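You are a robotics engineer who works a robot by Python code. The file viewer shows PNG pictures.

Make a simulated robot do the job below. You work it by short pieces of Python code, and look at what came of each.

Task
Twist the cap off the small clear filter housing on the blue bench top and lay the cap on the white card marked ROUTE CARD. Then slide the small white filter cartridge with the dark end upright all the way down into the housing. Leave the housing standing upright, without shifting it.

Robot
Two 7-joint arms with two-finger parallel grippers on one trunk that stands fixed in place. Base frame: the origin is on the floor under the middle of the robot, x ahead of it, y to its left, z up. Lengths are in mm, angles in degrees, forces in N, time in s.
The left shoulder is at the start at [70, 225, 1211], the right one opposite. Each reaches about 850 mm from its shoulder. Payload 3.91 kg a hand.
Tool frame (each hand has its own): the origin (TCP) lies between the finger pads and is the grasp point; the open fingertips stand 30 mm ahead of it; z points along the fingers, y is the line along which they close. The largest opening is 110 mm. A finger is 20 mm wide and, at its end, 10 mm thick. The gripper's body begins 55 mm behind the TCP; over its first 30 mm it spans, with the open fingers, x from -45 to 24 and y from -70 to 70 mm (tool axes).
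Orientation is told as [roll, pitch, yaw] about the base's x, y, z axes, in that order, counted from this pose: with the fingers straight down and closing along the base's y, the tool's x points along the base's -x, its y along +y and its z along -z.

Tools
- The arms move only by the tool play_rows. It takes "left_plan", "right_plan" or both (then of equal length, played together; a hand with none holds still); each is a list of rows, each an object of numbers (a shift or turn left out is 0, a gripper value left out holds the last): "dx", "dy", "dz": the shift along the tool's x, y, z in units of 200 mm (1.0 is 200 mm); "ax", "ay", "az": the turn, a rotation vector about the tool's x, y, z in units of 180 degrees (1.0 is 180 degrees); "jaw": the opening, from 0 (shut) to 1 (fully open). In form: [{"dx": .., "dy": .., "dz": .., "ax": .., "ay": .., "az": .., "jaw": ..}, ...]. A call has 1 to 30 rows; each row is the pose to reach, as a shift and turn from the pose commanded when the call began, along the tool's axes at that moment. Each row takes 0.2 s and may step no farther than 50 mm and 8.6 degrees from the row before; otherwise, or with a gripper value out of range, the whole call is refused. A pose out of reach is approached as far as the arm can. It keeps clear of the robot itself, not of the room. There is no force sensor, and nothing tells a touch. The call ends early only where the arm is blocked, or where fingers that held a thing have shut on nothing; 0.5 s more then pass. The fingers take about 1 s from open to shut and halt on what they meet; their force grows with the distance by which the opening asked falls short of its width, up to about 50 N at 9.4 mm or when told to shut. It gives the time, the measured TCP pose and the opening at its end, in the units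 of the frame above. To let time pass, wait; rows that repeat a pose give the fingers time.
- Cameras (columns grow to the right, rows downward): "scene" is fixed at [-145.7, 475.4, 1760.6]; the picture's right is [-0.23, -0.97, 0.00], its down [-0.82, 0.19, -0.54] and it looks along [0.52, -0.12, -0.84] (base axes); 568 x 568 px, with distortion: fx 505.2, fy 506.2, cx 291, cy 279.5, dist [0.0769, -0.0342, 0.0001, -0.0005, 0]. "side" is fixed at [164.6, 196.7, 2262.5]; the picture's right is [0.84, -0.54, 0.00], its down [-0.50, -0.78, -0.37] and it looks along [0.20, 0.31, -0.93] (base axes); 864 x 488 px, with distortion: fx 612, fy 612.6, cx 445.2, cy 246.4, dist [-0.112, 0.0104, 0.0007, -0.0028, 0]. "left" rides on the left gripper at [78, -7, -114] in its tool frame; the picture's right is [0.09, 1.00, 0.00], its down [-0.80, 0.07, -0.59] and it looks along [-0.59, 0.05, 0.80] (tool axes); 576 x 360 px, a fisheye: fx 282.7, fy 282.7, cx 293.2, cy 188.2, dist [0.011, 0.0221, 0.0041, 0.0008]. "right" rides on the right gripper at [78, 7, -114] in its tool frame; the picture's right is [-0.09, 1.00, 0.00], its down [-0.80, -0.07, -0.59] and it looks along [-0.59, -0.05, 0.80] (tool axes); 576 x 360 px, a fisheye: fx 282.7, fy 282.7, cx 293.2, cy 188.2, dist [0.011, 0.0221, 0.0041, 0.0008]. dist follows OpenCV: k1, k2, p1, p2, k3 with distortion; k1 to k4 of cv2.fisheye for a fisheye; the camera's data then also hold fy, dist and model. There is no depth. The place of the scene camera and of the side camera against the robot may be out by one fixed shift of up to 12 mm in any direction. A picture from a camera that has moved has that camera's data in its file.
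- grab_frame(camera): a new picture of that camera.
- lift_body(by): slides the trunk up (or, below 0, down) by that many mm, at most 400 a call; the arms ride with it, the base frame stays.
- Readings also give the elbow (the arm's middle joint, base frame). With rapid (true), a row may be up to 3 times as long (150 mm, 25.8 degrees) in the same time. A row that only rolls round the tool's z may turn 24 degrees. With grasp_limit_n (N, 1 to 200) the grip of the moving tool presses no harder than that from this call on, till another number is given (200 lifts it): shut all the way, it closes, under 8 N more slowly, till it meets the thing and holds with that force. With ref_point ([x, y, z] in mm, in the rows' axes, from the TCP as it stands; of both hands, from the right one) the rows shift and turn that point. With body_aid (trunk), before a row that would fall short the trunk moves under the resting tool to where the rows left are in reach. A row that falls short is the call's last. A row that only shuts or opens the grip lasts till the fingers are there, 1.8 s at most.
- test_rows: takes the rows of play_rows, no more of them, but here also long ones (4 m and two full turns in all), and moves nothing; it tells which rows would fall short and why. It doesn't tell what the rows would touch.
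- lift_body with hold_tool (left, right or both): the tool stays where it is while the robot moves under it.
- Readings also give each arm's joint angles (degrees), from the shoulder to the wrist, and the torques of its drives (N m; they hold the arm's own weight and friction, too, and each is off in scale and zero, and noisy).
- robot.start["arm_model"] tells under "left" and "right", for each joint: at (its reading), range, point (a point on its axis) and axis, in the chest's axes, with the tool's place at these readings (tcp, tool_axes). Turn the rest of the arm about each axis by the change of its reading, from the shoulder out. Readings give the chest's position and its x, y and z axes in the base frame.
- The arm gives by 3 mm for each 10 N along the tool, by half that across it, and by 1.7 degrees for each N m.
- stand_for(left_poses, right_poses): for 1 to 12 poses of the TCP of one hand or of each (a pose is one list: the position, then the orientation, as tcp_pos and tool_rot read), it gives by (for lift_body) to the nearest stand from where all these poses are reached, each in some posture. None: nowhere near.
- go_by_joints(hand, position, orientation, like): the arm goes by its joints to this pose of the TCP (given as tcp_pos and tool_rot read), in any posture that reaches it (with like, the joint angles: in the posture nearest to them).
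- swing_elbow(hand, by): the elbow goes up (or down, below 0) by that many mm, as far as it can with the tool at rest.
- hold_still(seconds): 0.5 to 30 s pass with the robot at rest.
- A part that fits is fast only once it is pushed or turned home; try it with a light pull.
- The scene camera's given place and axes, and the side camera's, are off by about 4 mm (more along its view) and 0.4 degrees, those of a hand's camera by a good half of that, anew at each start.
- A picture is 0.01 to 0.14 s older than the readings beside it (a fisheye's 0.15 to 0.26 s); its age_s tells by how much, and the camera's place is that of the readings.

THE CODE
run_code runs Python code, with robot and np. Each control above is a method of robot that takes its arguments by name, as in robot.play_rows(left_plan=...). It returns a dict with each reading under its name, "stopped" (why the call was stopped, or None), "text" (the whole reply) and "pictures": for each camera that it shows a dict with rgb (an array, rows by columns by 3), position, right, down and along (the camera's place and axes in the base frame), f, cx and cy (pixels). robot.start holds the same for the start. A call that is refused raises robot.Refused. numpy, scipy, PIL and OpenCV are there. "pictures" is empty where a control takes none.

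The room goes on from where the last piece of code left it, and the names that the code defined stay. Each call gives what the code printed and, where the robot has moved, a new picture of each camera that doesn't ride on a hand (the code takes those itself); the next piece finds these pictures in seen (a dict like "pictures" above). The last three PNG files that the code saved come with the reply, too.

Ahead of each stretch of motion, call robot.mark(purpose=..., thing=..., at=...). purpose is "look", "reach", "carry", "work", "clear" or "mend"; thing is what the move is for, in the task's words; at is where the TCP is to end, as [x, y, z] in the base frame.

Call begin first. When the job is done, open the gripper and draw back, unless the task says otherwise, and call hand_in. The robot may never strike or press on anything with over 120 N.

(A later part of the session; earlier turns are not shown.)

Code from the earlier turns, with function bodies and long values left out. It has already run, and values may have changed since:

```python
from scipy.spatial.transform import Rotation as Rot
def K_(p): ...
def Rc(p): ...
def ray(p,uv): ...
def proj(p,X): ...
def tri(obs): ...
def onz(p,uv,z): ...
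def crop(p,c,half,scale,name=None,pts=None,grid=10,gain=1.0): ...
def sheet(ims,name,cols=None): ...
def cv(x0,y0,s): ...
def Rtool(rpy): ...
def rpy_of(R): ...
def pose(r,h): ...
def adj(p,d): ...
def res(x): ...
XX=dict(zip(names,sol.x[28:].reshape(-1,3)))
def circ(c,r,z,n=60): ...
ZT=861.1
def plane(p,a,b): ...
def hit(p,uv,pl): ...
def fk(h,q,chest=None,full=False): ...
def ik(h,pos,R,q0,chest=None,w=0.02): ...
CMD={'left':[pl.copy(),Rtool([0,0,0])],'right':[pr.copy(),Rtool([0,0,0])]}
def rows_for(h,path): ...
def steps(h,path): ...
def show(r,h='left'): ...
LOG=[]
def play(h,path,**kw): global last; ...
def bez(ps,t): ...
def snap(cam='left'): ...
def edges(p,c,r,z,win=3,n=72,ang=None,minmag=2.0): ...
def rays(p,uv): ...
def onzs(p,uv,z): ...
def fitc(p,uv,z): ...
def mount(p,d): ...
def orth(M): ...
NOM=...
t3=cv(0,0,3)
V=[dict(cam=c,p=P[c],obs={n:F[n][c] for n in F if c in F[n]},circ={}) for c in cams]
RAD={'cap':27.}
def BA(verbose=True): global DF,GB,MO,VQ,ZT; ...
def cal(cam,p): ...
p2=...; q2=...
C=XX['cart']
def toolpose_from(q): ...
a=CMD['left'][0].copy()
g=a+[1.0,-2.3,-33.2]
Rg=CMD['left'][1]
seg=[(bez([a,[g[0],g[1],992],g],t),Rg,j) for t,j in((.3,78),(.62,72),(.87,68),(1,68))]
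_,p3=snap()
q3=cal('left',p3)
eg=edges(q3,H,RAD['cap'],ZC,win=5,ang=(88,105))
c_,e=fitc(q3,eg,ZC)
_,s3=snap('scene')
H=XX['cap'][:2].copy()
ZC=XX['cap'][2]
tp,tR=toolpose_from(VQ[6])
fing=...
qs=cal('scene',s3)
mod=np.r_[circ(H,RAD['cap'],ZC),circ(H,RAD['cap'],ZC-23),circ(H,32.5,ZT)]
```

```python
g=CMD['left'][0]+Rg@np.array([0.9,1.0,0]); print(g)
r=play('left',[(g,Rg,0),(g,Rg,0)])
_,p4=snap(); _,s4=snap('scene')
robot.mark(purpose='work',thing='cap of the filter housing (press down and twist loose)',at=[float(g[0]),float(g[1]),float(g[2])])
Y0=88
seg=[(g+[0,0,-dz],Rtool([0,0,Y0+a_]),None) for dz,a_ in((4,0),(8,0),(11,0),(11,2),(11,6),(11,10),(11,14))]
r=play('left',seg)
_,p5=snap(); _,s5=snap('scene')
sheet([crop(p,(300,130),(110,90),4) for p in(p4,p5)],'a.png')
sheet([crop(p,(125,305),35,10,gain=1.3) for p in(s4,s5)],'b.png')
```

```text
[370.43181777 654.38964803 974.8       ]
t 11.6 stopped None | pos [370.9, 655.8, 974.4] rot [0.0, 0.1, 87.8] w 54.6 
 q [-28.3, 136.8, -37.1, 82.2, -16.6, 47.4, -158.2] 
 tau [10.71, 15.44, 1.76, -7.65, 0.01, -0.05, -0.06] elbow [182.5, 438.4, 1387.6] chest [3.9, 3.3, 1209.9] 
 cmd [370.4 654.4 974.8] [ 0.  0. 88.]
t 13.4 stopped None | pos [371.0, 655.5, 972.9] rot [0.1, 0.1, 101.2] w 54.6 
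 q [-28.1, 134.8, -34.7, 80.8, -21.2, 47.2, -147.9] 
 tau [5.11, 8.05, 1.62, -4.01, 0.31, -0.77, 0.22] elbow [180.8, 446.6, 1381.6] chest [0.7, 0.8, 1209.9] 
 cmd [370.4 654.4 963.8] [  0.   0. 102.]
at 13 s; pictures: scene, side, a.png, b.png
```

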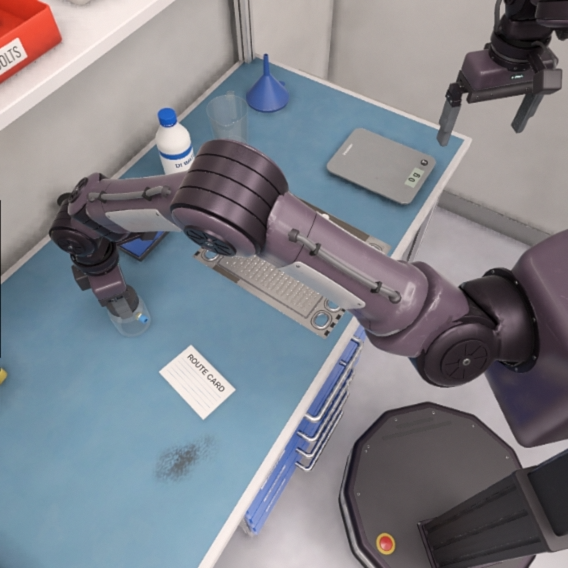

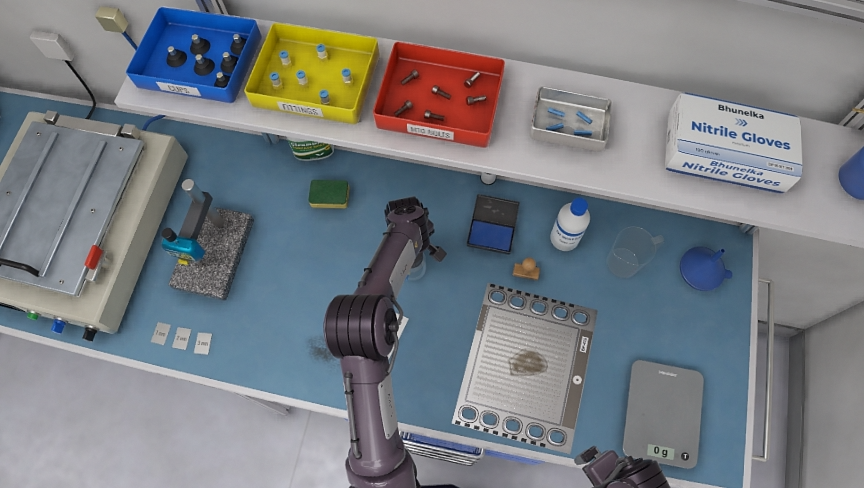

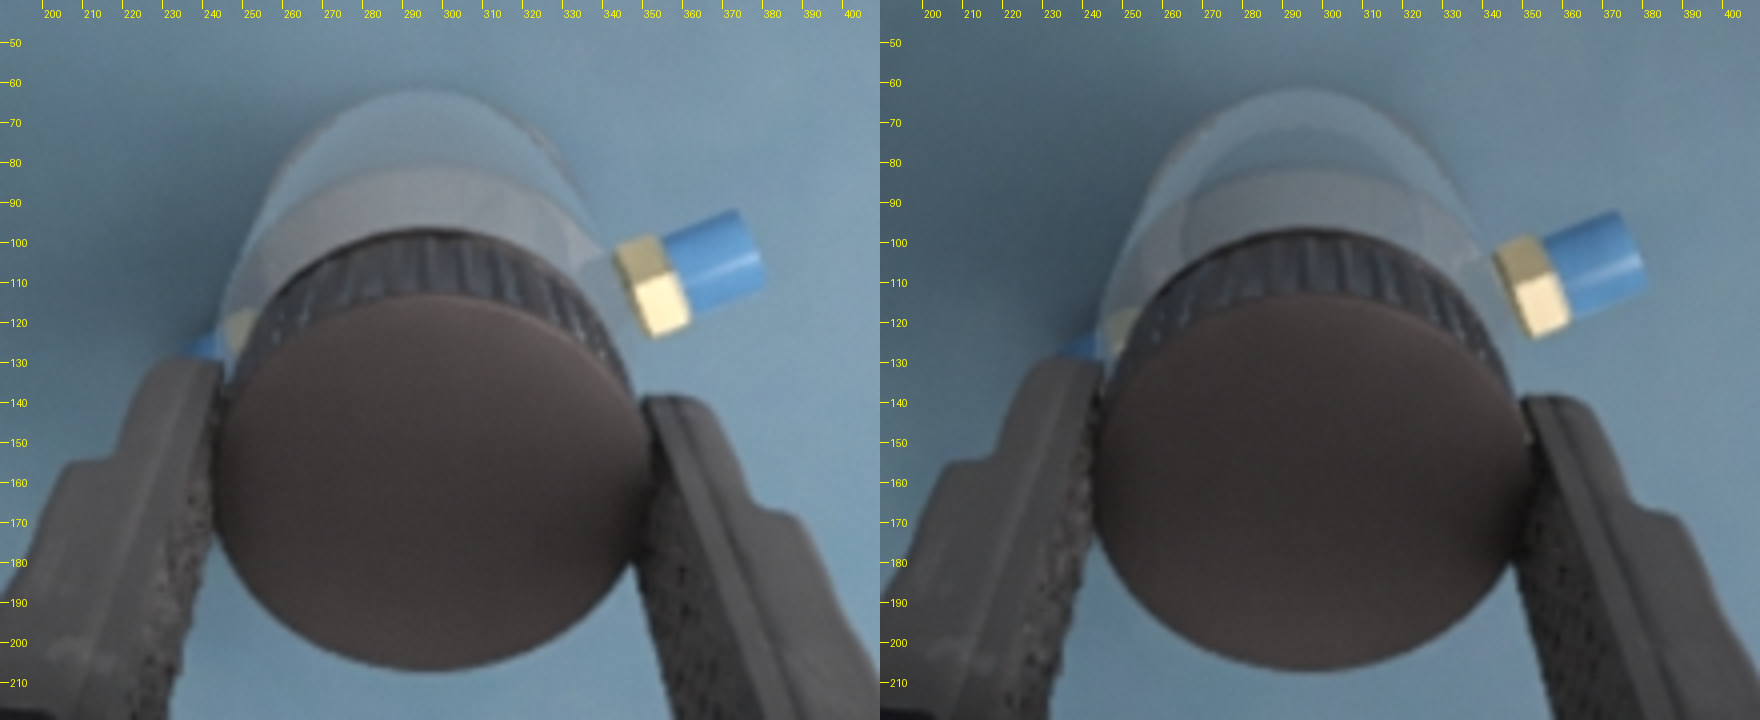

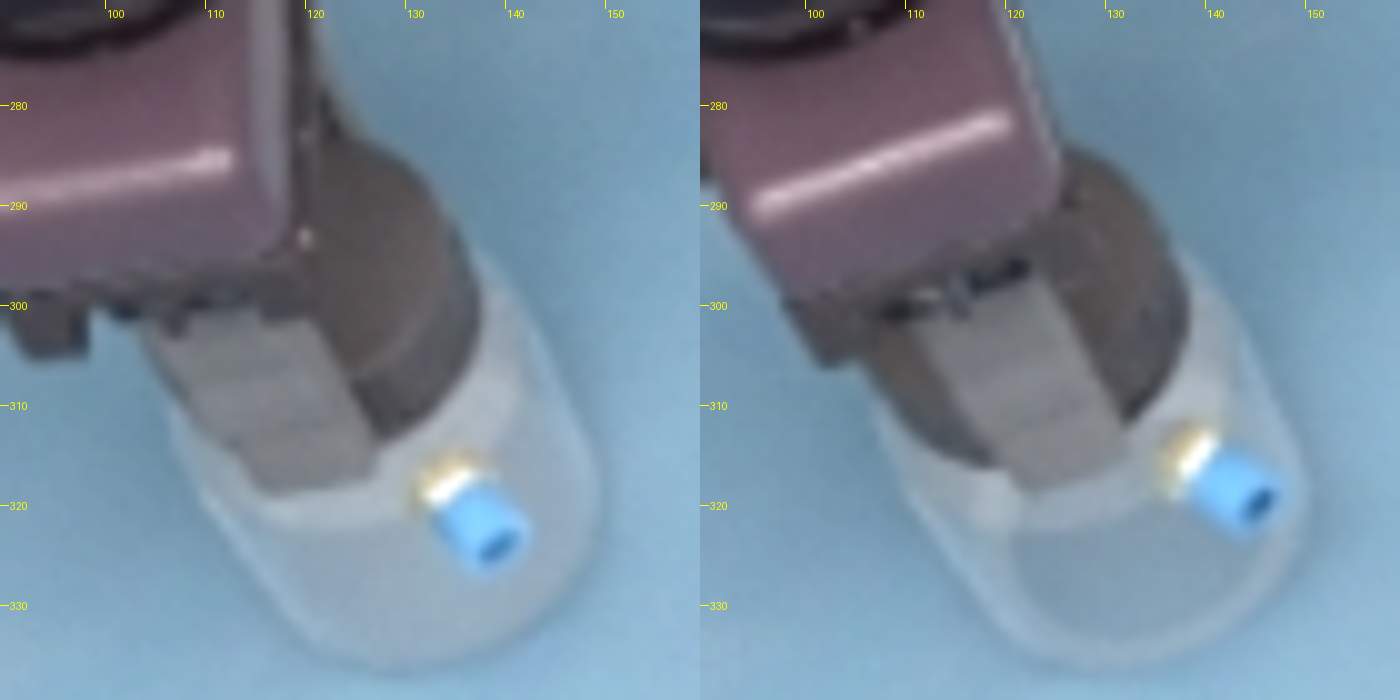

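```python
def jac(h,q):
    p0,R0_=fk(h,q); J=np.zeros((6,7))
    for i in range(7):
        d=np.array(q,float); d[i]+=0.01; p,R=fk(h,d)
        J[:3,i]=(p-p0)/1000/np.radians(.01); J[3:,i]=Rot.from_matrix(R@R0_.T).as_rotvec()/np.radians(.01)
    return J
ref=LOG[3]
def wrench(r,ref=None):
    ref=ref or LOG[3]
    dt=np.array(r['left_joint torques'])-np.array(ref['left_joint torques']); J=jac('left',r['left_joint angles'])
    W=1/np.array([.5,.5,.4,.4,.07,.07,.05])
    A=np.r_[J.T*W[:,None],np.diag([1/8,1/8,1e-4,1/.8,1/.8,1e-3])]
    w=np.linalg.lstsq(A,np.r_[dt*W,np.zeros(6)],rcond=None)[0]
    return w.round(2)
print(wrench(last)); print(jac('left',last['left_joint angles'])[2].round(3))
for r in LOG[2:]: print(r['chest position'],r['chest axes'][2],r['right_tcp_pos'],fk('left',r['left_joint angles'])[0].round(1))
print(last['text'])
```

```text
[  5.35   3.4  -21.41  -0.11   0.42   0.29]
[ 0.3    0.379  0.07  -0.272  0.     0.    -0.   ]
[3.8, 3.2, 1209.9] [0.0033, 0.0027, 1.0] [373.2, 46.5, 1242.3] [370.  653.9 978.5]
[3.9, 3.3, 1209.9] [0.0033, 0.0028, 1.0] [373.1, 46.6, 1242.3] [369.7 652.3 978.1]
[0.7, 0.8, 1209.9] [0.0012, -0.0002, 1.0] [372.2, 44.9, 1241.0] [371.4 654.5 975.3]
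clock: 13.4
left_tcp_pos: [371.0, 655.5, 972.9]
left_tool_rot: [0.1, 0.1, 101.2]
left_gripper_width: 54.6
left_joint angles: [-28.1, 134.8, -34.7, 80.8, -21.2, 47.2, -147.9]
left_joint torques: [5.11, 8.05, 1.62, -4.01, 0.31, -0.77, 0.22]
left_elbow: [180.8, 446.6, 1381.6]
right_tcp_pos: [372.2, 44.9, 1241.0]
right_tool_rot: [0.1, 0.1, -0.1]
right_gripper_width: 109.9
right_joint angles: [150.0, 2.4, -104.2, 87.7, -83.8, 60.3, 170.8]
right_joint torques: [11.3, 5.67, 3.85, -7.3, -0.04, 0.08, 0.0]
right_elbow: [223.9, -218.5, 1468.3]
left joints allow a turn about the tool's z of: [50.0, -360.0]
trunk travel left (down, up): [-706.0, 234.0]
chest position: [0.7, 0.8, 1209.9]
chest axes: [[1.0, 0.0001, -0.0012], [-0.0001, 1.0, 0.0002], [0.0012, -0.0002, 1.0]]
at 13 s; pictures: none, as the robot has not moved
```

```python
robot.mark(purpose='mend',thing='filter housing (turn it back to its first heading)',at=[float(g[0]),float(g[1]),float(g[2])])
r=play('left',[(g+[0,0,-dz],Rtool([0,0,Y0+a_]),None) for dz,a_ in((11,8),(11,2),(11,-1))])
print(wrench(r))
robot.mark(purpose='work',thing='cap of the filter housing (press down and twist loose)',at=[float(g[0]),float(g[1]),float(g[2])])
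r=play('left',[(g+[0,0,-dz],Rtool([0,0,Y0+a_]),None) for dz,a_ in((16,-1),(21,-1),(25,-1),(25.5,1),(25.5,4),(25.5,7),(25.5,10))])
print(wrench(r))
_,p6=snap(); _,s6=snap('scene')
sheet([crop(p,(300,130),(110,90),4) for p in(p5,p6)],'a.png')
sheet([crop(p,(125,305),35,10,gain=1.3) for p in(s3,s6)],'b.png')
```

```text
t 14.3 stopped None | pos [372.0, 656.1, 973.4] rot [-0.1, 0.0, 87.5] w 54.7 
 q [-29.4, 136.5, -37.0, 81.2, -15.6, 47.7, -158.0] 
 tau [4.72, 6.62, -0.04, -1.83, 0.1, -0.38, -0.35] elbow [187.9, 441.9, 1384.4] chest [2.0, 0.2, 1209.5] 
 cmd [370.4 654.4 963.8] [ 0.  0. 87.]
[-2.250e+00  1.300e+00 -2.203e+01 -1.000e-02 -6.900e-01 -2.900e-01]
t 16.1 stopped None | pos [370.8, 654.0, 974.5] rot [0.0, -0.2, 96.9] w 54.7 
 q [-29.6, 134.3, -33.8, 79.7, -21.2, 47.2, -152.3] 
 tau [-1.34, -1.53, 1.57, 3.99, 0.8, -1.36, 0.53] elbow [182.2, 446.9, 1377.1] chest [-1.0, -5.0, 1209.8] 
 cmd [370.4 654.4 949.3] [ 0.  0. 98.]
[  5.68  -1.89 -48.36   1.15  -0.46   0.6 ]
at 16 s; pictures: scene, side, a.png, b.png
```

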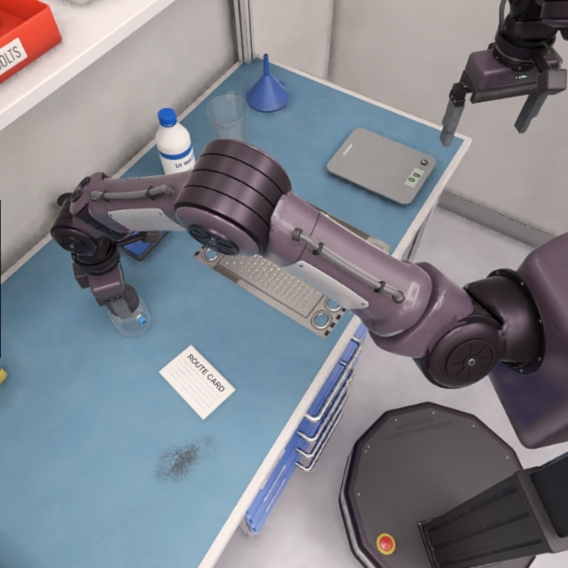

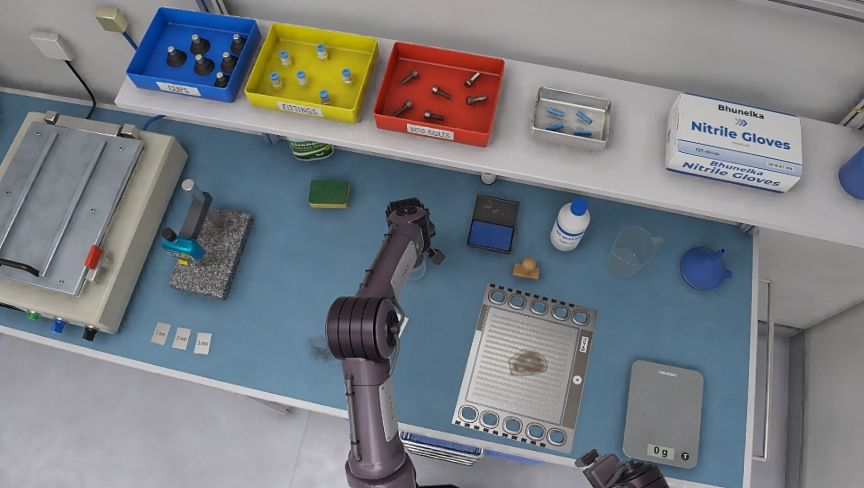

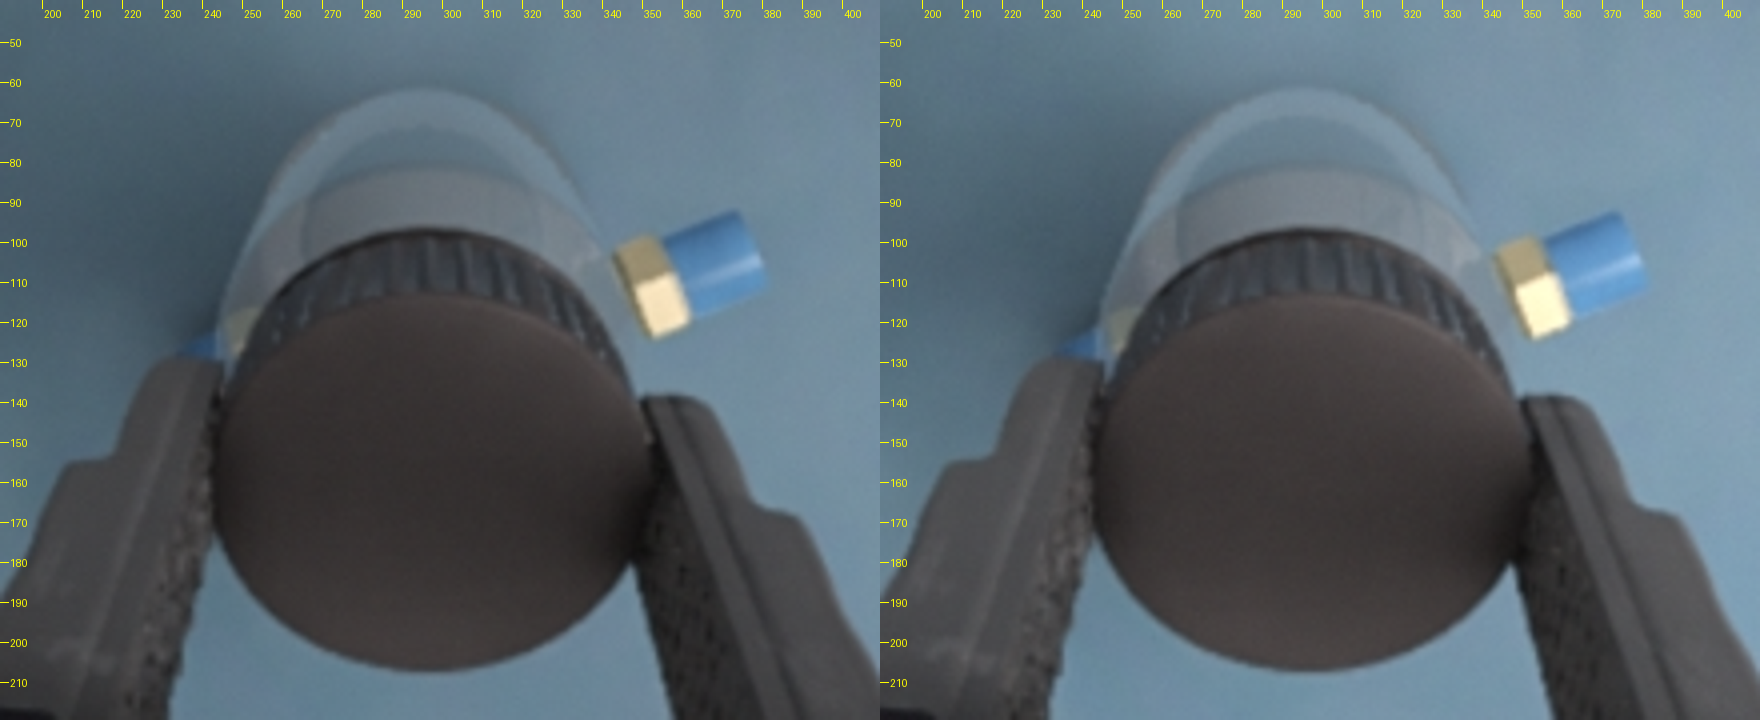

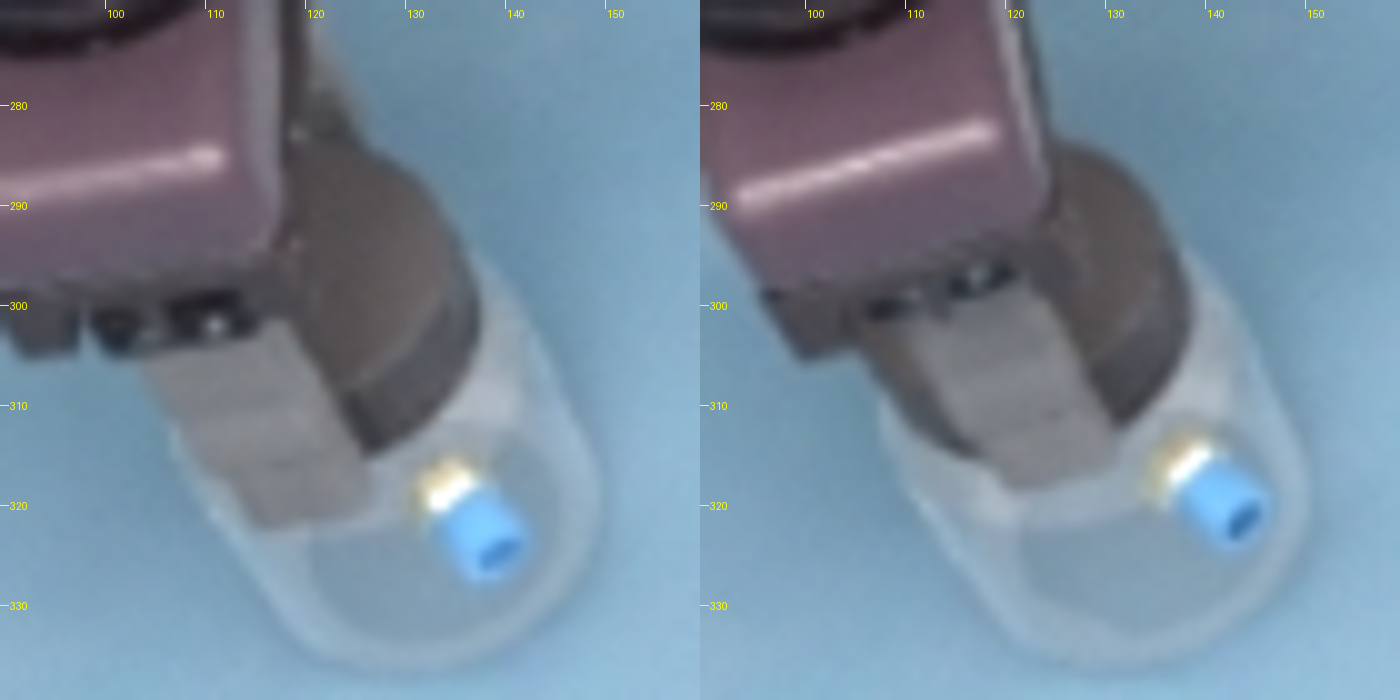

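```python
print(last['chest axes'],last['right_tcp_pos'],fk('left',last['left_joint angles'])[0].round(1))
r=play('left',[(g+[0,0,-dz],Rtool([0,0,Y0+a_]),None) for dz,a_ in((30,10),(34,10),(38,10),(41,10),(41,12),(41,14),(41,16))])
print(wrench(r)); print(last['chest axes'],last['right_tcp_pos'],fk('left',last['left_joint angles'])[0].round(1))
_,p7=snap(); _,s7=snap('scene')
sheet([crop(p,(300,130),(110,90),4) for p in(p6,p7)],'a.png')
sheet([crop(p,(125,305),35,10,gain=1.3) for p in(s6,s7)],'b.png')
```

```text
[[1.0, 0.0002, 0.0015], [-0.0002, 1.0, 0.0036], [-0.0015, -0.0036, 1.0]] [370.7, 40.9, 1243.2] [373.7 656.8 970.4]
STOPPED clock: 17.1
left_tcp_pos: [377.7, 659.7, 974.4]
left_tool_rot: [1.0, 0.5, 97.4]
left_gripper_width: 54.7
left_joint angles: [-29.7, 134.9, -33.9, 78.8, -21.3, 49.1, -151.7]
left_joint torques: [7.24, 9.47, 1.16, -5.05, 0.6, -1.37, 0.0]
left_elbow: [188.5, 446.3, 1378.6]
right_tcp_pos: [375.8, 47.8, 1241.4]
right_tool_rot: [-0.2, 0.2, 0.0]
right_gripper_width: 109.9
right_joint angles: [150.0, 2.1, -104.4, 87.4, -83.9, 60.4, 170.5]
right_joint torques: [12.13, 6.0, 4.56, -6.88, -0.1, 0.17, 0.02]
right_elbow: [224.9, -216.9, 1468.6]
left joints allow a turn about the tool's z of: [50.0, -360.0]
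trunk travel left (down, up): [-706.0, 234.0]
chest position: [3.3, 3.5, 1209.4]
chest axes: [[1.0, -0.0002, -0.003], [0.0002, 1.0, -0.0021], [0.003, 0.0021, 1.0]]
stopped in row 4 (left hand): the arm was blocked; the commanded pose is now the measured one
t 17.1 stopped stopped in row 4 (left hand): the arm was blocked; the commanded pose is now the measured one | pos [377.7, 659.7, 974.4] rot [1.0, 0.5, 97.4] w 54.7 
 q [-29.7, 134.9, -33.9, 78.8, -21.3, 49.1, -151.7] 
 tau [7.24, 9.47, 1.16, -5.05, 0.6, -1.37, 0.0] elbow [188.5, 446.3, 1378.6] chest [3.3, 3.5, 1209.4] 
 cmd [370.4 654.4 933.8] [  0.   0. 104.]
[  2.05   3.3  -17.33   0.26  -0.87   0.07]
[[1.0, -0.0002, -0.003], [0.0002, 1.0, -0.0021], [0.003, 0.0021, 1.0]] [375.8, 47.8, 1241.4] [375.2 657.7 978. ]
at 17 s; pictures: scene, side, a.png, b.png
```

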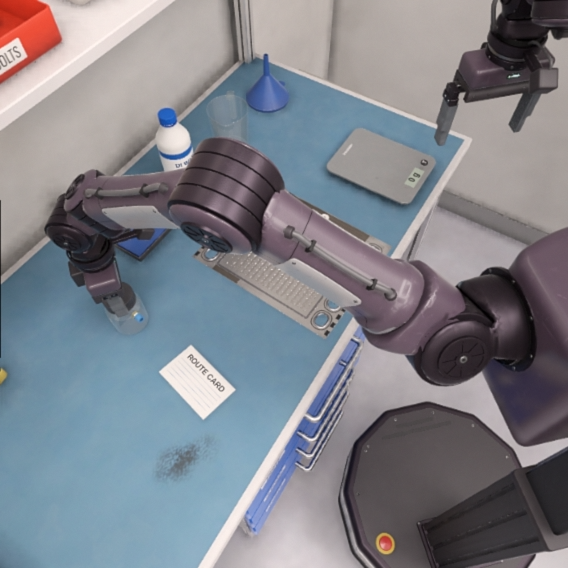

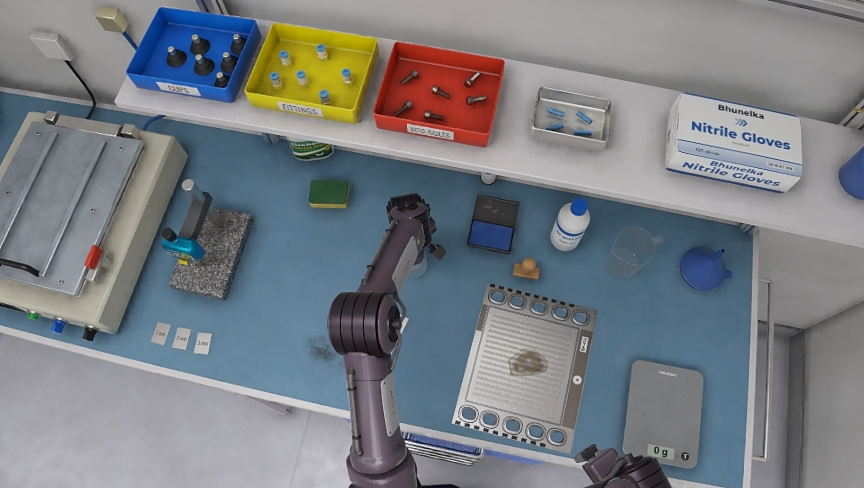

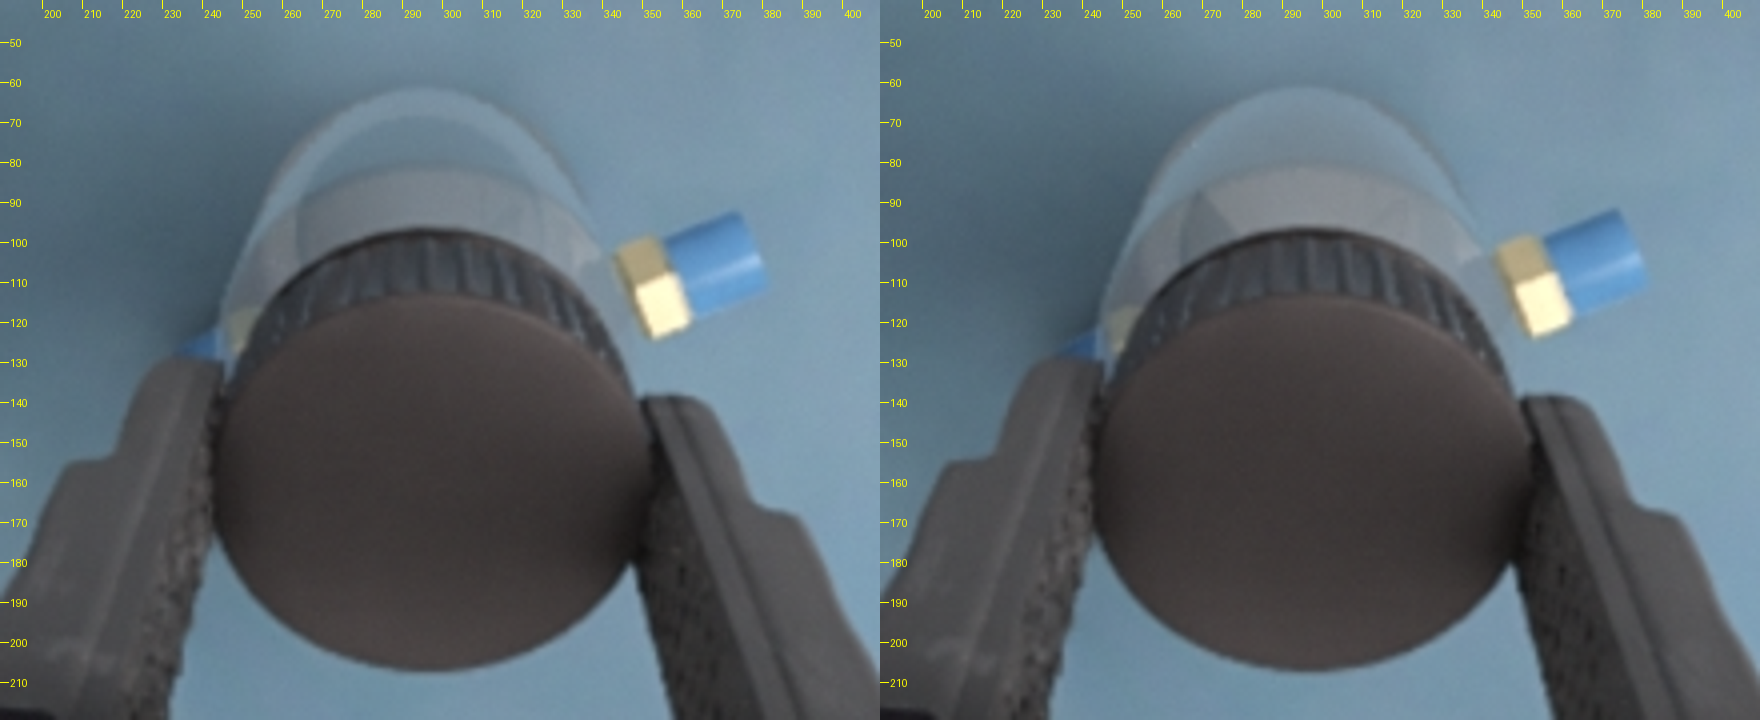

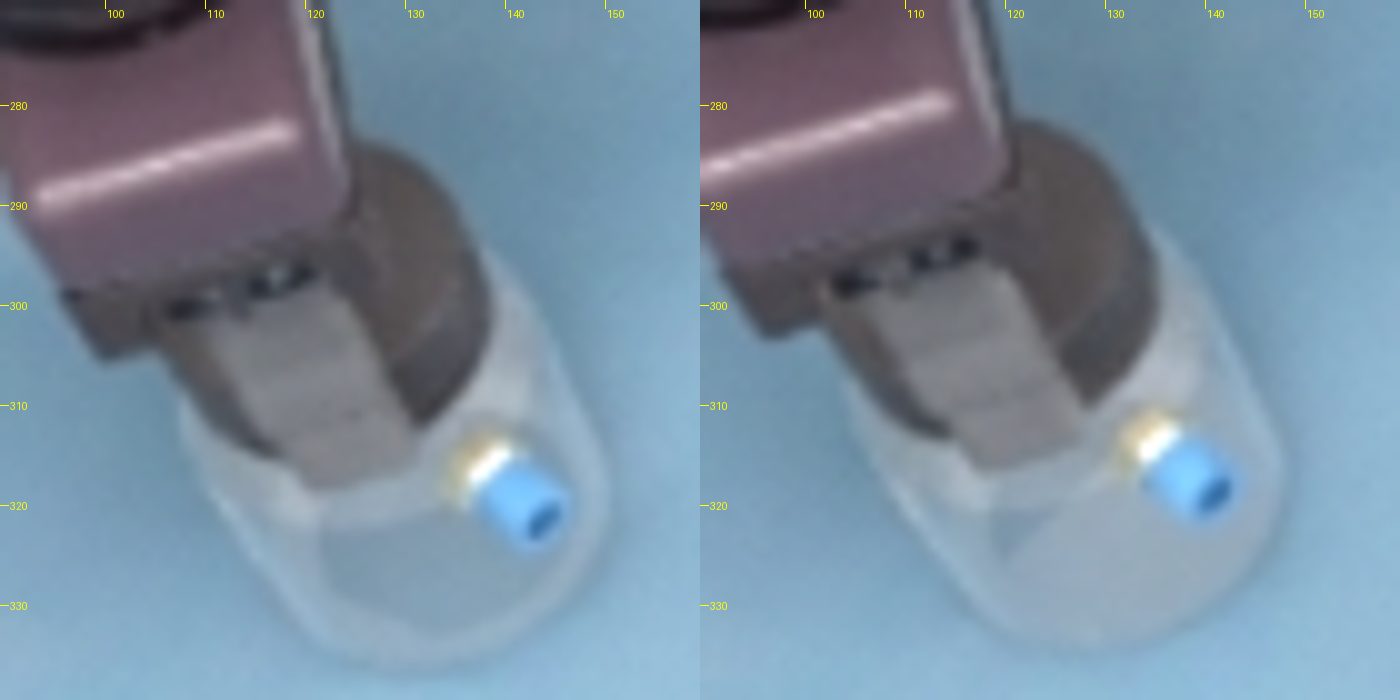

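```python
CMD['left']=[np.array(last['left_tcp_pos']),Rtool(last['left_tool_rot'])]
CMD['right']=[np.array([373.1,46.5,1242.3]),Rtool([0,0,0])]
from scipy.spatial.transform import Slerp
def Rdir(az,pitch):
    # fingers point along azimuth az, pitched down; hand camera underneath
    return Rtool([0,-(90-pitch),az])
def slerp(Ra,Rb,t): return Ra@Rot.from_rotvec(Rot.from_matrix(Ra.T@Rb).as_rotvec()*min(1,max(0,t))).as_matrix()
def simq(h,path,q,chest=None,every=3):
    q=np.array(q,float)
    for k,it in enumerate(path):
        q,e=ik(h,it[0],it[1],q,chest); pts=fk(h,q,chest,full=True)[2]
        if k%every==0 or k==len(path)-1: print(k,np.round(it[0]),q.round(),round(e,1),'elb',pts[3].round(),'J5',pts[4].round(),'J6',pts[5].round())
    return q
for M,az,pit in(([335,375,1010],88,10),([335,350,1030],88,10)):
    M=np.array(M,float); RR=Rdir(az,pit); gr=M-6*RR[:,2]; pre=gr-95*RR[:,2]; N=18
    a=CMD['right'][0]
    pathR=[(bez([a,[365,100,1120],pre-70*RR[:,2],pre],k/N),slerp(CMD['right'][1],RR,k/(N-2)),None) for k in range(1,N+1)]
    pathR2=[(pre+(gr-pre)*k/4,RR,None) for k in range(1,5)]
    print(M,steps('right',pathR+pathR2)); simq('right',pathR+pathR2,last['right_joint angles'])
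    b=CMD['left'][0]; Lg=M+[0,0,81]
    pathL=[(bez([b,b+[0,0,70],Lg+[8,90,0],Lg],k/N),slerp(CMD['left'][1],Rtool([0,0,105]),k/N),None) for k in range(1,N+1)]
    simq('left',pathL,last['left_joint angles'],every=6)
    print(robot.test_rows(left_plan=rows_for('left',pathL+pathL[-1:]*4),right_plan=rows_for('right',pathR+pathR2))['text'])
print(robot.stand_for(right_poses=[[371,640,900]+list(map(float,rpy_of(Rdir(85,15))))])['text'])
```

```text
[ 335.  375. 1010.] (np.float64(23.8), np.float64(7.1))
0 [ 372.   56. 1222.] [142.   6. -96.  92. -84.  49. 172.] 8.0 elb [ 258. -238. 1446.] J5 [ 306.   44. 1461.] J6 [ 365.   44. 1415.]
3 [ 364.   89. 1167.] [117.  12. -76. 107. -84.  17. 172.] 12.5 elb [ 333. -271. 1351.] J5 [ 298.    7. 1407.] J6 [ 333.   32. 1346.]
6 [ 355.  128. 1120.] [103.  15. -75. 120. -74.  -8. 166.] 0.0 elb [ 357. -282. 1284.] J5 [ 284.  -11. 1334.] J6 [ 298.   27. 1271.]
9 [ 345.  169. 1082.] [ 92.  18. -84. 125. -51. -25. 140.] 0.0 elb [ 362. -301. 1225.] J5 [ 299.  -23. 1250.] J6 [ 289.   28. 1196.]
12 [ 337.  211. 1053.] [ 82.  20. -95. 121. -18. -26. 100.] 0.0 elb [ 357. -310. 1169.] J5 [ 317.  -28. 1152.] J6 [ 299.   40. 1126.]
15 [ 332.  251. 1034.] [  75.   16. -103.  111.    3.   -9.   72.] 0.0 elb [ 354. -289. 1133.] J5 [ 334.  -10. 1076.] J6 [ 326.   64. 1067.]
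18 [ 332.  299. 1023.] [  73.    7. -102.  102.    3.  -10.   72.] 0.0 elb [ 358. -241. 1122.] J5 [ 335.   38. 1066.] J6 [ 326.  112. 1056.]
21 [ 335.  369. 1011.] [  71.   -7. -102.   86.    3.   -8.   73.] 0.0 elb [ 350. -172. 1111.] J5 [ 336.  108. 1054.] J6 [ 328.  182. 1044.]
0 [377. 658. 986.] [ -30.  136.  -34.   78.  -22.   50. -151.] 0.0 elb [ 188.  443. 1382.] J5 [ 361.  606. 1224.] J6 [ 380.  660. 1176.]
6 [ 366.  589. 1044.] [ -14.  145.  -36.   95.  -27.   49. -146.] 0.0 elb [ 147.  405. 1440.] J5 [ 345.  539. 1284.] J6 [ 367.  590. 1234.]
12 [ 347.  468. 1081.] [   4.  147.  -24.  117.  -46.   43. -138.] 0.0 elb [  71.  395. 1459.] J5 [ 322.  424. 1326.] J6 [ 347.  468. 1271.]
17 [ 335.  375. 1091.] [  10.  147.  -11.  130.  -50.   42. -120.] 0.0 elb [  47.  392. 1459.] J5 [ 299.  339. 1336.] J6 [ 335.  375. 1281.]
right hand would fall short: row 1, 2, 3, 4, 5, 6, 7, 8, 9, 10 (row 1: joint 5, 7 at its end (1 is at the shoulder); short by 12.0 mm and 4.0 degrees; another posture of the arm reaches the last pose; with body_aid the robot looks for a place from which the rows are in reach)
[ 335.  350. 1030.] (np.float64(23.8), np.float64(7.1))
0 [ 372.   56. 1222.] [142.   6. -96.  92. -84.  49. 172.] 7.9 elb [ 258. -238. 1446.] J5 [ 306.   44. 1461.] J6 [ 365.   44. 1415.]
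3 [ 364.   86. 1170.] [118.  13. -76. 108. -84.  17. 172.] 12.1 elb [ 332. -274. 1353.] J5 [ 297.    4. 1409.] J6 [ 333.   29. 1348.]
6 [ 355.  119. 1127.] [104.  16. -74. 121. -74.  -6. 166.] 0.0 elb [ 354. -291. 1287.] J5 [ 282.  -20. 1340.] J6 [ 298.   18. 1277.]
9 [ 345.  155. 1093.] [ 93.  21. -81. 127. -53. -23. 141.] 0.0 elb [ 358. -315. 1229.] J5 [ 296.  -38. 1262.] J6 [ 289.   14. 1208.]
12 [ 337.  191. 1069.] [ 82.  25. -91. 125. -22. -25. 101.] 0.0 elb [ 349. -332. 1169.] J5 [ 316.  -48. 1169.] J6 [ 299.   20. 1143.]
15 [ 332.  227. 1053.] [ 74.  22. -98. 116.  -1.  -9.  72.] 0.0 elb [ 346. -317. 1131.] J5 [ 334.  -34. 1096.] J6 [ 326.   40. 1086.]
18 [ 332.  274. 1043.] [ 73.  12. -98. 108.  -1. -10.  72.] 0.0 elb [ 354. -270. 1120.] J5 [ 336.   13. 1085.] J6 [ 326.   87. 1076.]
21 [ 335.  344. 1031.] [ 71.  -1. -98.  93.  -1. -10.  72.] 0.0 elb [ 353. -200. 1110.] J5 [ 338.   83. 1073.] J6 [ 328.  157. 1064.]
0 [377. 658. 986.] [ -30.  136.  -34.   78.  -22.   50. -151.] 0.0 elb [ 187.  442. 1382.] J5 [ 361.  606. 1225.] J6 [ 380.  660. 1176.]
6 [ 366.  581. 1051.] [ -13.  147.  -36.   97.  -28.   49. -146.] 0.0 elb [ 143.  400. 1445.] J5 [ 345.  531. 1291.] J6 [ 367.  582. 1241.]
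12 [ 347.  448. 1097.] [   7.  147.  -20.  119.  -50.   44. -136.] 0.0 elb [  61.  394. 1459.] J5 [ 321.  403. 1341.] J6 [ 347.  448. 1287.]
17 [ 335.  350. 1111.] [  11.  147.   -5.  131.  -53.   46. -117.] 0.0 elb [  41.  391. 1459.] J5 [ 295.  314. 1353.] J6 [ 335.  350. 1301.]
right hand would fall short: row 1, 2, 3, 4, 5, 6, 7, 8, 9 (row 1: joint 5, 7 at its end (1 is at the shoulder); short by 12.0 mm and 4.0 degrees; another posture of the arm reaches the last pose; with body_aid the robot looks for a place from which the rows are in reach)
by: None
at 17 s; pictures: scene, side
```

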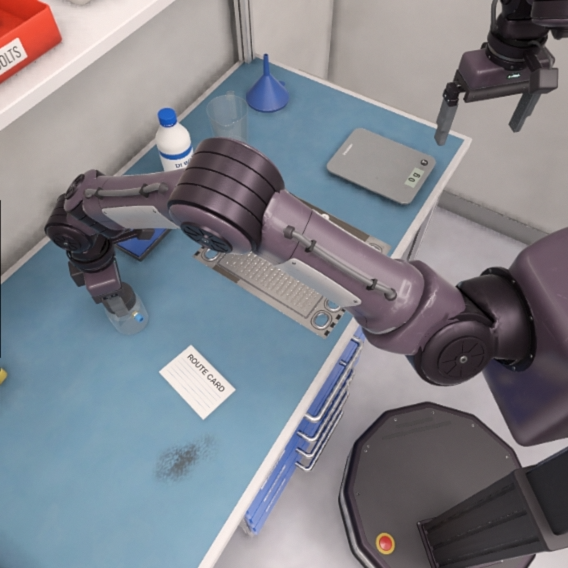

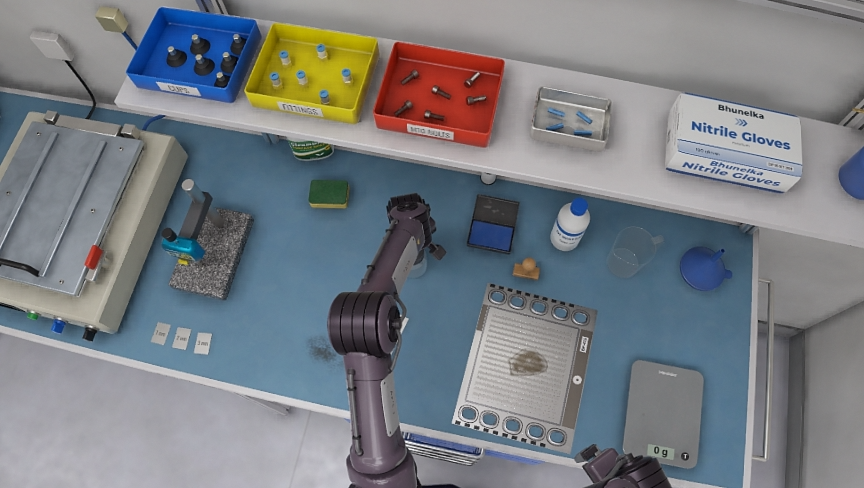

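```python
M=np.array([340,380,1005.]); az,pit=88,10
RR=Rdir(az,pit); gr=M-6*RR[:,2]; pre=gr-90*RR[:,2]; N=18
a=CMD['right'][0]; cl=lambda t:min(1,max(0,t))
pathR=[(bez([a,[385,60,1140],pre-90*RR[:,2],pre],k/N),Rdir(az*cl(k/15),90-(90-pit)*cl((k-3)/14)),None) for k in range(1,N+1)]
pathR2=[(pre+(gr-pre)*k/4,RR,None) for k in range(1,5)]
print(M,steps('right',pathR+pathR2)); simq('right',pathR+pathR2,last['right_joint angles'],every=2)
b=CMD['left'][0]; Lg=M+[0,0,81]
pathL=[(bez([b,b+[0,0,80],Lg+[8,90,-10],Lg],k/N),slerp(CMD['left'][1],Rtool([0,0,88]),k/N),None) for k in range(1,N+1)]
simq('left',pathL,last['left_joint angles'],every=2)
print(robot.test_rows(left_plan=rows_for('left',pathL+pathL[-1:]*4),right_plan=rows_for('right',pathR+pathR2))['text'])
```

```text
[ 340.  380. 1005.] (np.float64(22.5), np.float64(8.2))
0 [ 375.   50. 1225.] [ 148.    3. -104.   90.  -81.   58.  169.] 0.0 elb [ 235. -219. 1463.] J5 [ 311.   56. 1455.] J6 [ 375.   50. 1415.]
2 [ 374.   63. 1192.] [ 145.    2. -104.   93.  -75.   54.  164.] 0.0 elb [ 250. -216. 1453.] J5 [ 314.   61. 1426.] J6 [ 374.   63. 1382.]
4 [ 371.   83. 1159.] [ 142.    5. -100.  104.  -66.   37.  166.] 0.0 elb [ 261. -234. 1444.] J5 [ 285.   47. 1395.] J6 [ 338.   64. 1345.]
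6 [ 365.  108. 1128.] [ 138.    7. -100.  113.  -57.   21.  165.] 0.0 elb [ 273. -244. 1433.] J5 [ 267.   32. 1358.] J6 [ 310.   60. 1303.]
8 [ 358.  138. 1099.] [ 134.    8. -102.  120.  -47.    3.  158.] 0.0 elb [ 290. -249. 1416.] J5 [ 265.   17. 1316.] J6 [ 293.   53. 1256.]
10 [ 351.  170. 1074.] [ 127.    9. -108.  123.  -32.  -12.  143.] 0.0 elb [ 314. -254. 1386.] J5 [ 282.    4. 1267.] J6 [ 292.   48. 1207.]
12 [ 344.  204. 1053.] [ 117.   10. -115.  120.  -11.  -18.  120.] 0.0 elb [ 341. -258. 1340.] J5 [ 313.   -8. 1205.] J6 [ 306.   49. 1156.]
14 [ 339.  238. 1036.] [ 106.    8. -121.  113.    9.  -11.   99.] 0.0 elb [ 362. -249. 1285.] J5 [ 345.   -7. 1135.] J6 [ 333.   61. 1106.]
16 [ 337.  270. 1025.] [  95.    3. -123.  105.   24.  -12.   89.] 0.0 elb [ 371. -227. 1228.] J5 [ 343.   11. 1071.] J6 [ 330.   83. 1058.]
18 [ 337.  308. 1018.] [  93.   -3. -122.   98.   22.  -12.   90.] 0.0 elb [ 370. -193. 1214.] J5 [ 344.   48. 1064.] J6 [ 331.  121. 1051.]
20 [ 339.  352. 1010.] [  90.  -10. -120.   89.   20.  -11.   92.] 0.0 elb [ 363. -155. 1199.] J5 [ 344.   92. 1056.] J6 [ 333.  165. 1043.]
21 [ 340.  374. 1006.] [  88.  -14. -120.   83.   19.  -10.   93.] 0.0 elb [ 357. -136. 1191.] J5 [ 344.  114. 1053.] J6 [ 333.  187. 1039.]
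0 [377. 658. 987.] [ -30.  136.  -34.   78.  -21.   51. -152.] 0.0 elb [ 188.  442. 1383.] J5 [ 360.  606. 1226.] J6 [ 380.  660. 1177.]
2 [ 375.  645. 1010.] [ -25.  139.  -36.   82.  -22.   51. -153.] 0.0 elb [ 179.  431. 1401.] J5 [ 357.  593. 1247.] J6 [ 378.  647. 1200.]
4 [ 372.  622. 1029.] [ -21.  142.  -37.   88.  -23.   51. -152.] 0.0 elb [ 167.  417. 1421.] J5 [ 352.  570. 1267.] J6 [ 374.  623. 1219.]
6 [ 367.  591. 1044.] [ -16.  146.  -37.   95.  -24.   49. -151.] 0.0 elb [ 152.  401. 1440.] J5 [ 346.  541. 1283.] J6 [ 369.  592. 1234.]
8 [ 362.  554. 1056.] [  -9.  147.  -33.  102.  -32.   47. -153.] 0.0 elb [ 125.  397. 1451.] J5 [ 341.  505. 1298.] J6 [ 363.  554. 1246.]
10 [ 356.  513. 1066.] [  -3.  147.  -29.  109.  -39.   44. -152.] 0.0 elb [ 100.  396. 1456.] J5 [ 335.  467. 1310.] J6 [ 357.  514. 1256.]
12 [ 351.  472. 1074.] [   2.  147.  -24.  116.  -44.   42. -149.] 0.0 elb [  79.  395. 1459.] J5 [ 326.  429. 1319.] J6 [ 351.  472. 1264.]
14 [ 346.  432. 1080.] [   6.  147.  -20.  122.  -47.   42. -145.] 0.0 elb [  65.  394. 1459.] J5 [ 317.  392. 1326.] J6 [ 346.  432. 1270.]
16 [ 342.  396. 1084.] [   8.  147.  -15.  127.  -48.   42. -140.] 0.0 elb [  57.  392. 1460.] J5 [ 309.  359. 1330.] J6 [ 342.  396. 1274.]
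17 [ 340.  380. 1086.] [   8.  147.  -12.  129.  -48.   42. -138.] 0.0 elb [  54.  392. 1460.] J5 [ 305.  344. 1332.] J6 [ 340.  380. 1276.]
every row is in reach
at 17 s; pictures: scene, side
```

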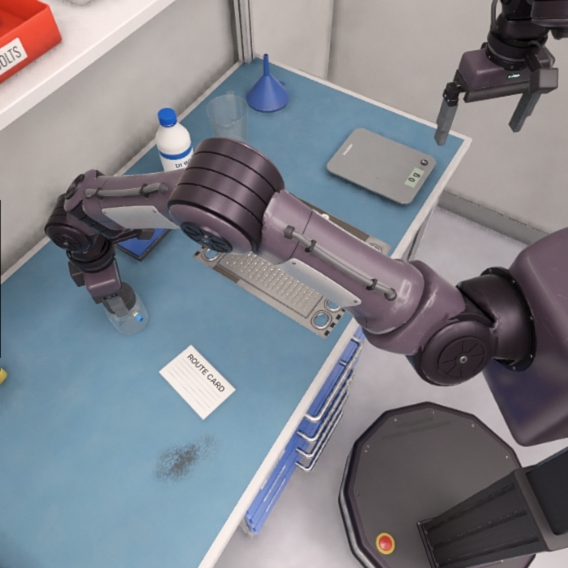

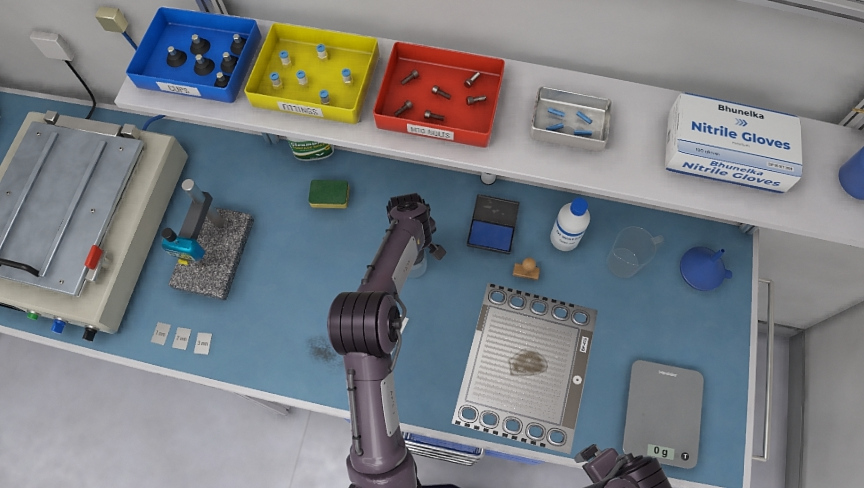

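```python
def play2(pL,pR,**kw):
    global last
    r=robot.play_rows(left_plan=rows_for('left',pL),right_plan=rows_for('right',pR),**kw); last=r; LOG.append(r)
    CMD['left']=[np.array(pL[-1][0],float),pL[-1][1]]; CMD['right']=[np.array(pR[-1][0],float),pR[-1][1]]
    if r['stopped']: print('STOPPED',r['text'])
    show(r,'left'); show(r,'right'); return r
robot.mark(purpose='carry',thing='filter housing (to the right hand, which holds it for the twist)',at=[float(v) for v in Lg])
r=play2(pathL,pathR)
_,pR1=snap('right'); _,p8=snap()
qR=cal('right',pR1); lp,lR=pose(r,'left')
hm=np.r_[circ([0,0],32.5,111.2),circ([0,0],28,35.5),circ([0,0],28,12.4)]@lR.T+lp
crop(qR,(288,180),(288,180),3,'a.png',grid=20,pts=proj(qR,hm))
crop(p8,(288,180),(288,180),2,'b.png',grid=20)
```

```text
STOPPED clock: 19.3
left_tcp_pos: [363.3, 590.2, 1033.6]
left_tool_rot: [0.1, -0.1, 93.7]
left_gripper_width: 0.1
left_joint angles: [-13.2, 144.2, -35.9, 96.8, -28.4, 46.1, -153.5]
left_joint torques: [8.53, 13.64, 2.8, -7.4, 0.14, 0.05, -0.07]
left_elbow: [139.3, 410.7, 1435.9]
right_tcp_pos: [364.8, 109.4, 1129.2]
right_tool_rot: [0.1, -22.1, 40.1]
right_gripper_width: 109.9
right_joint angles: [139.5, 7.3, -100.0, 113.5, -56.8, 21.8, 165.9]
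right_joint torques: [11.02, 5.48, 5.64, -6.08, 0.06, -0.21, 0.06]
right_elbow: [266.5, -243.6, 1438.5]
left joints allow a turn about the tool's z of: [20.0, -350.0]
right joints allow a turn about the tool's z of: [10.0, -350.0]
trunk travel left (down, up): [-707.0, 233.0]
chest position: [4.6, 2.6, 1210.8]
chest axes: [[1.0, 0.0, -0.0032], [0.0, 1.0, -0.0026], [0.0032, 0.0026, 1.0]]
stopped in row 7 (left hand): the held thing left the tool; the commanded pose is now the measured one
t 19.3 stopped stopped in row 7 (left hand): the held thing left the tool; the commanded pose is now the measured one | pos [363.3, 590.2, 1033.6] rot [0.1, -0.1, 93.7] w 0.1 
 q [-13.2, 144.2, -35.9, 96.8, -28.4, 46.1, -153.5] 
 tau [8.53, 13.64, 2.8, -7.4, 0.14, 0.05, -0.07] elbow [139.3, 410.7, 1435.9] chest [4.6, 2.6, 1210.8] 
 cmd [ 340.  380. 1086.] [ 0.  0. 88.]
t 19.3 stopped stopped in row 7 (left hand): the held thing left the tool; the commanded pose is now the measured one | pos [364.8, 109.4, 1129.2] rot [0.1, -22.1, 40.1] w 109.9 
 q [139.5, 7.3, -100.0, 113.5, -56.8, 21.8, 165.9] 
 tau [11.02, 5.48, 5.64, -6.08, 0.06, -0.21, 0.06] elbow [266.5, -243.6, 1438.5] chest [4.6, 2.6, 1210.8] 
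 cmd [ 336.7  285.5 1021.7] [  0. -80.  88.]
at 19 s; pictures: scene, side, a.png, b.png
```

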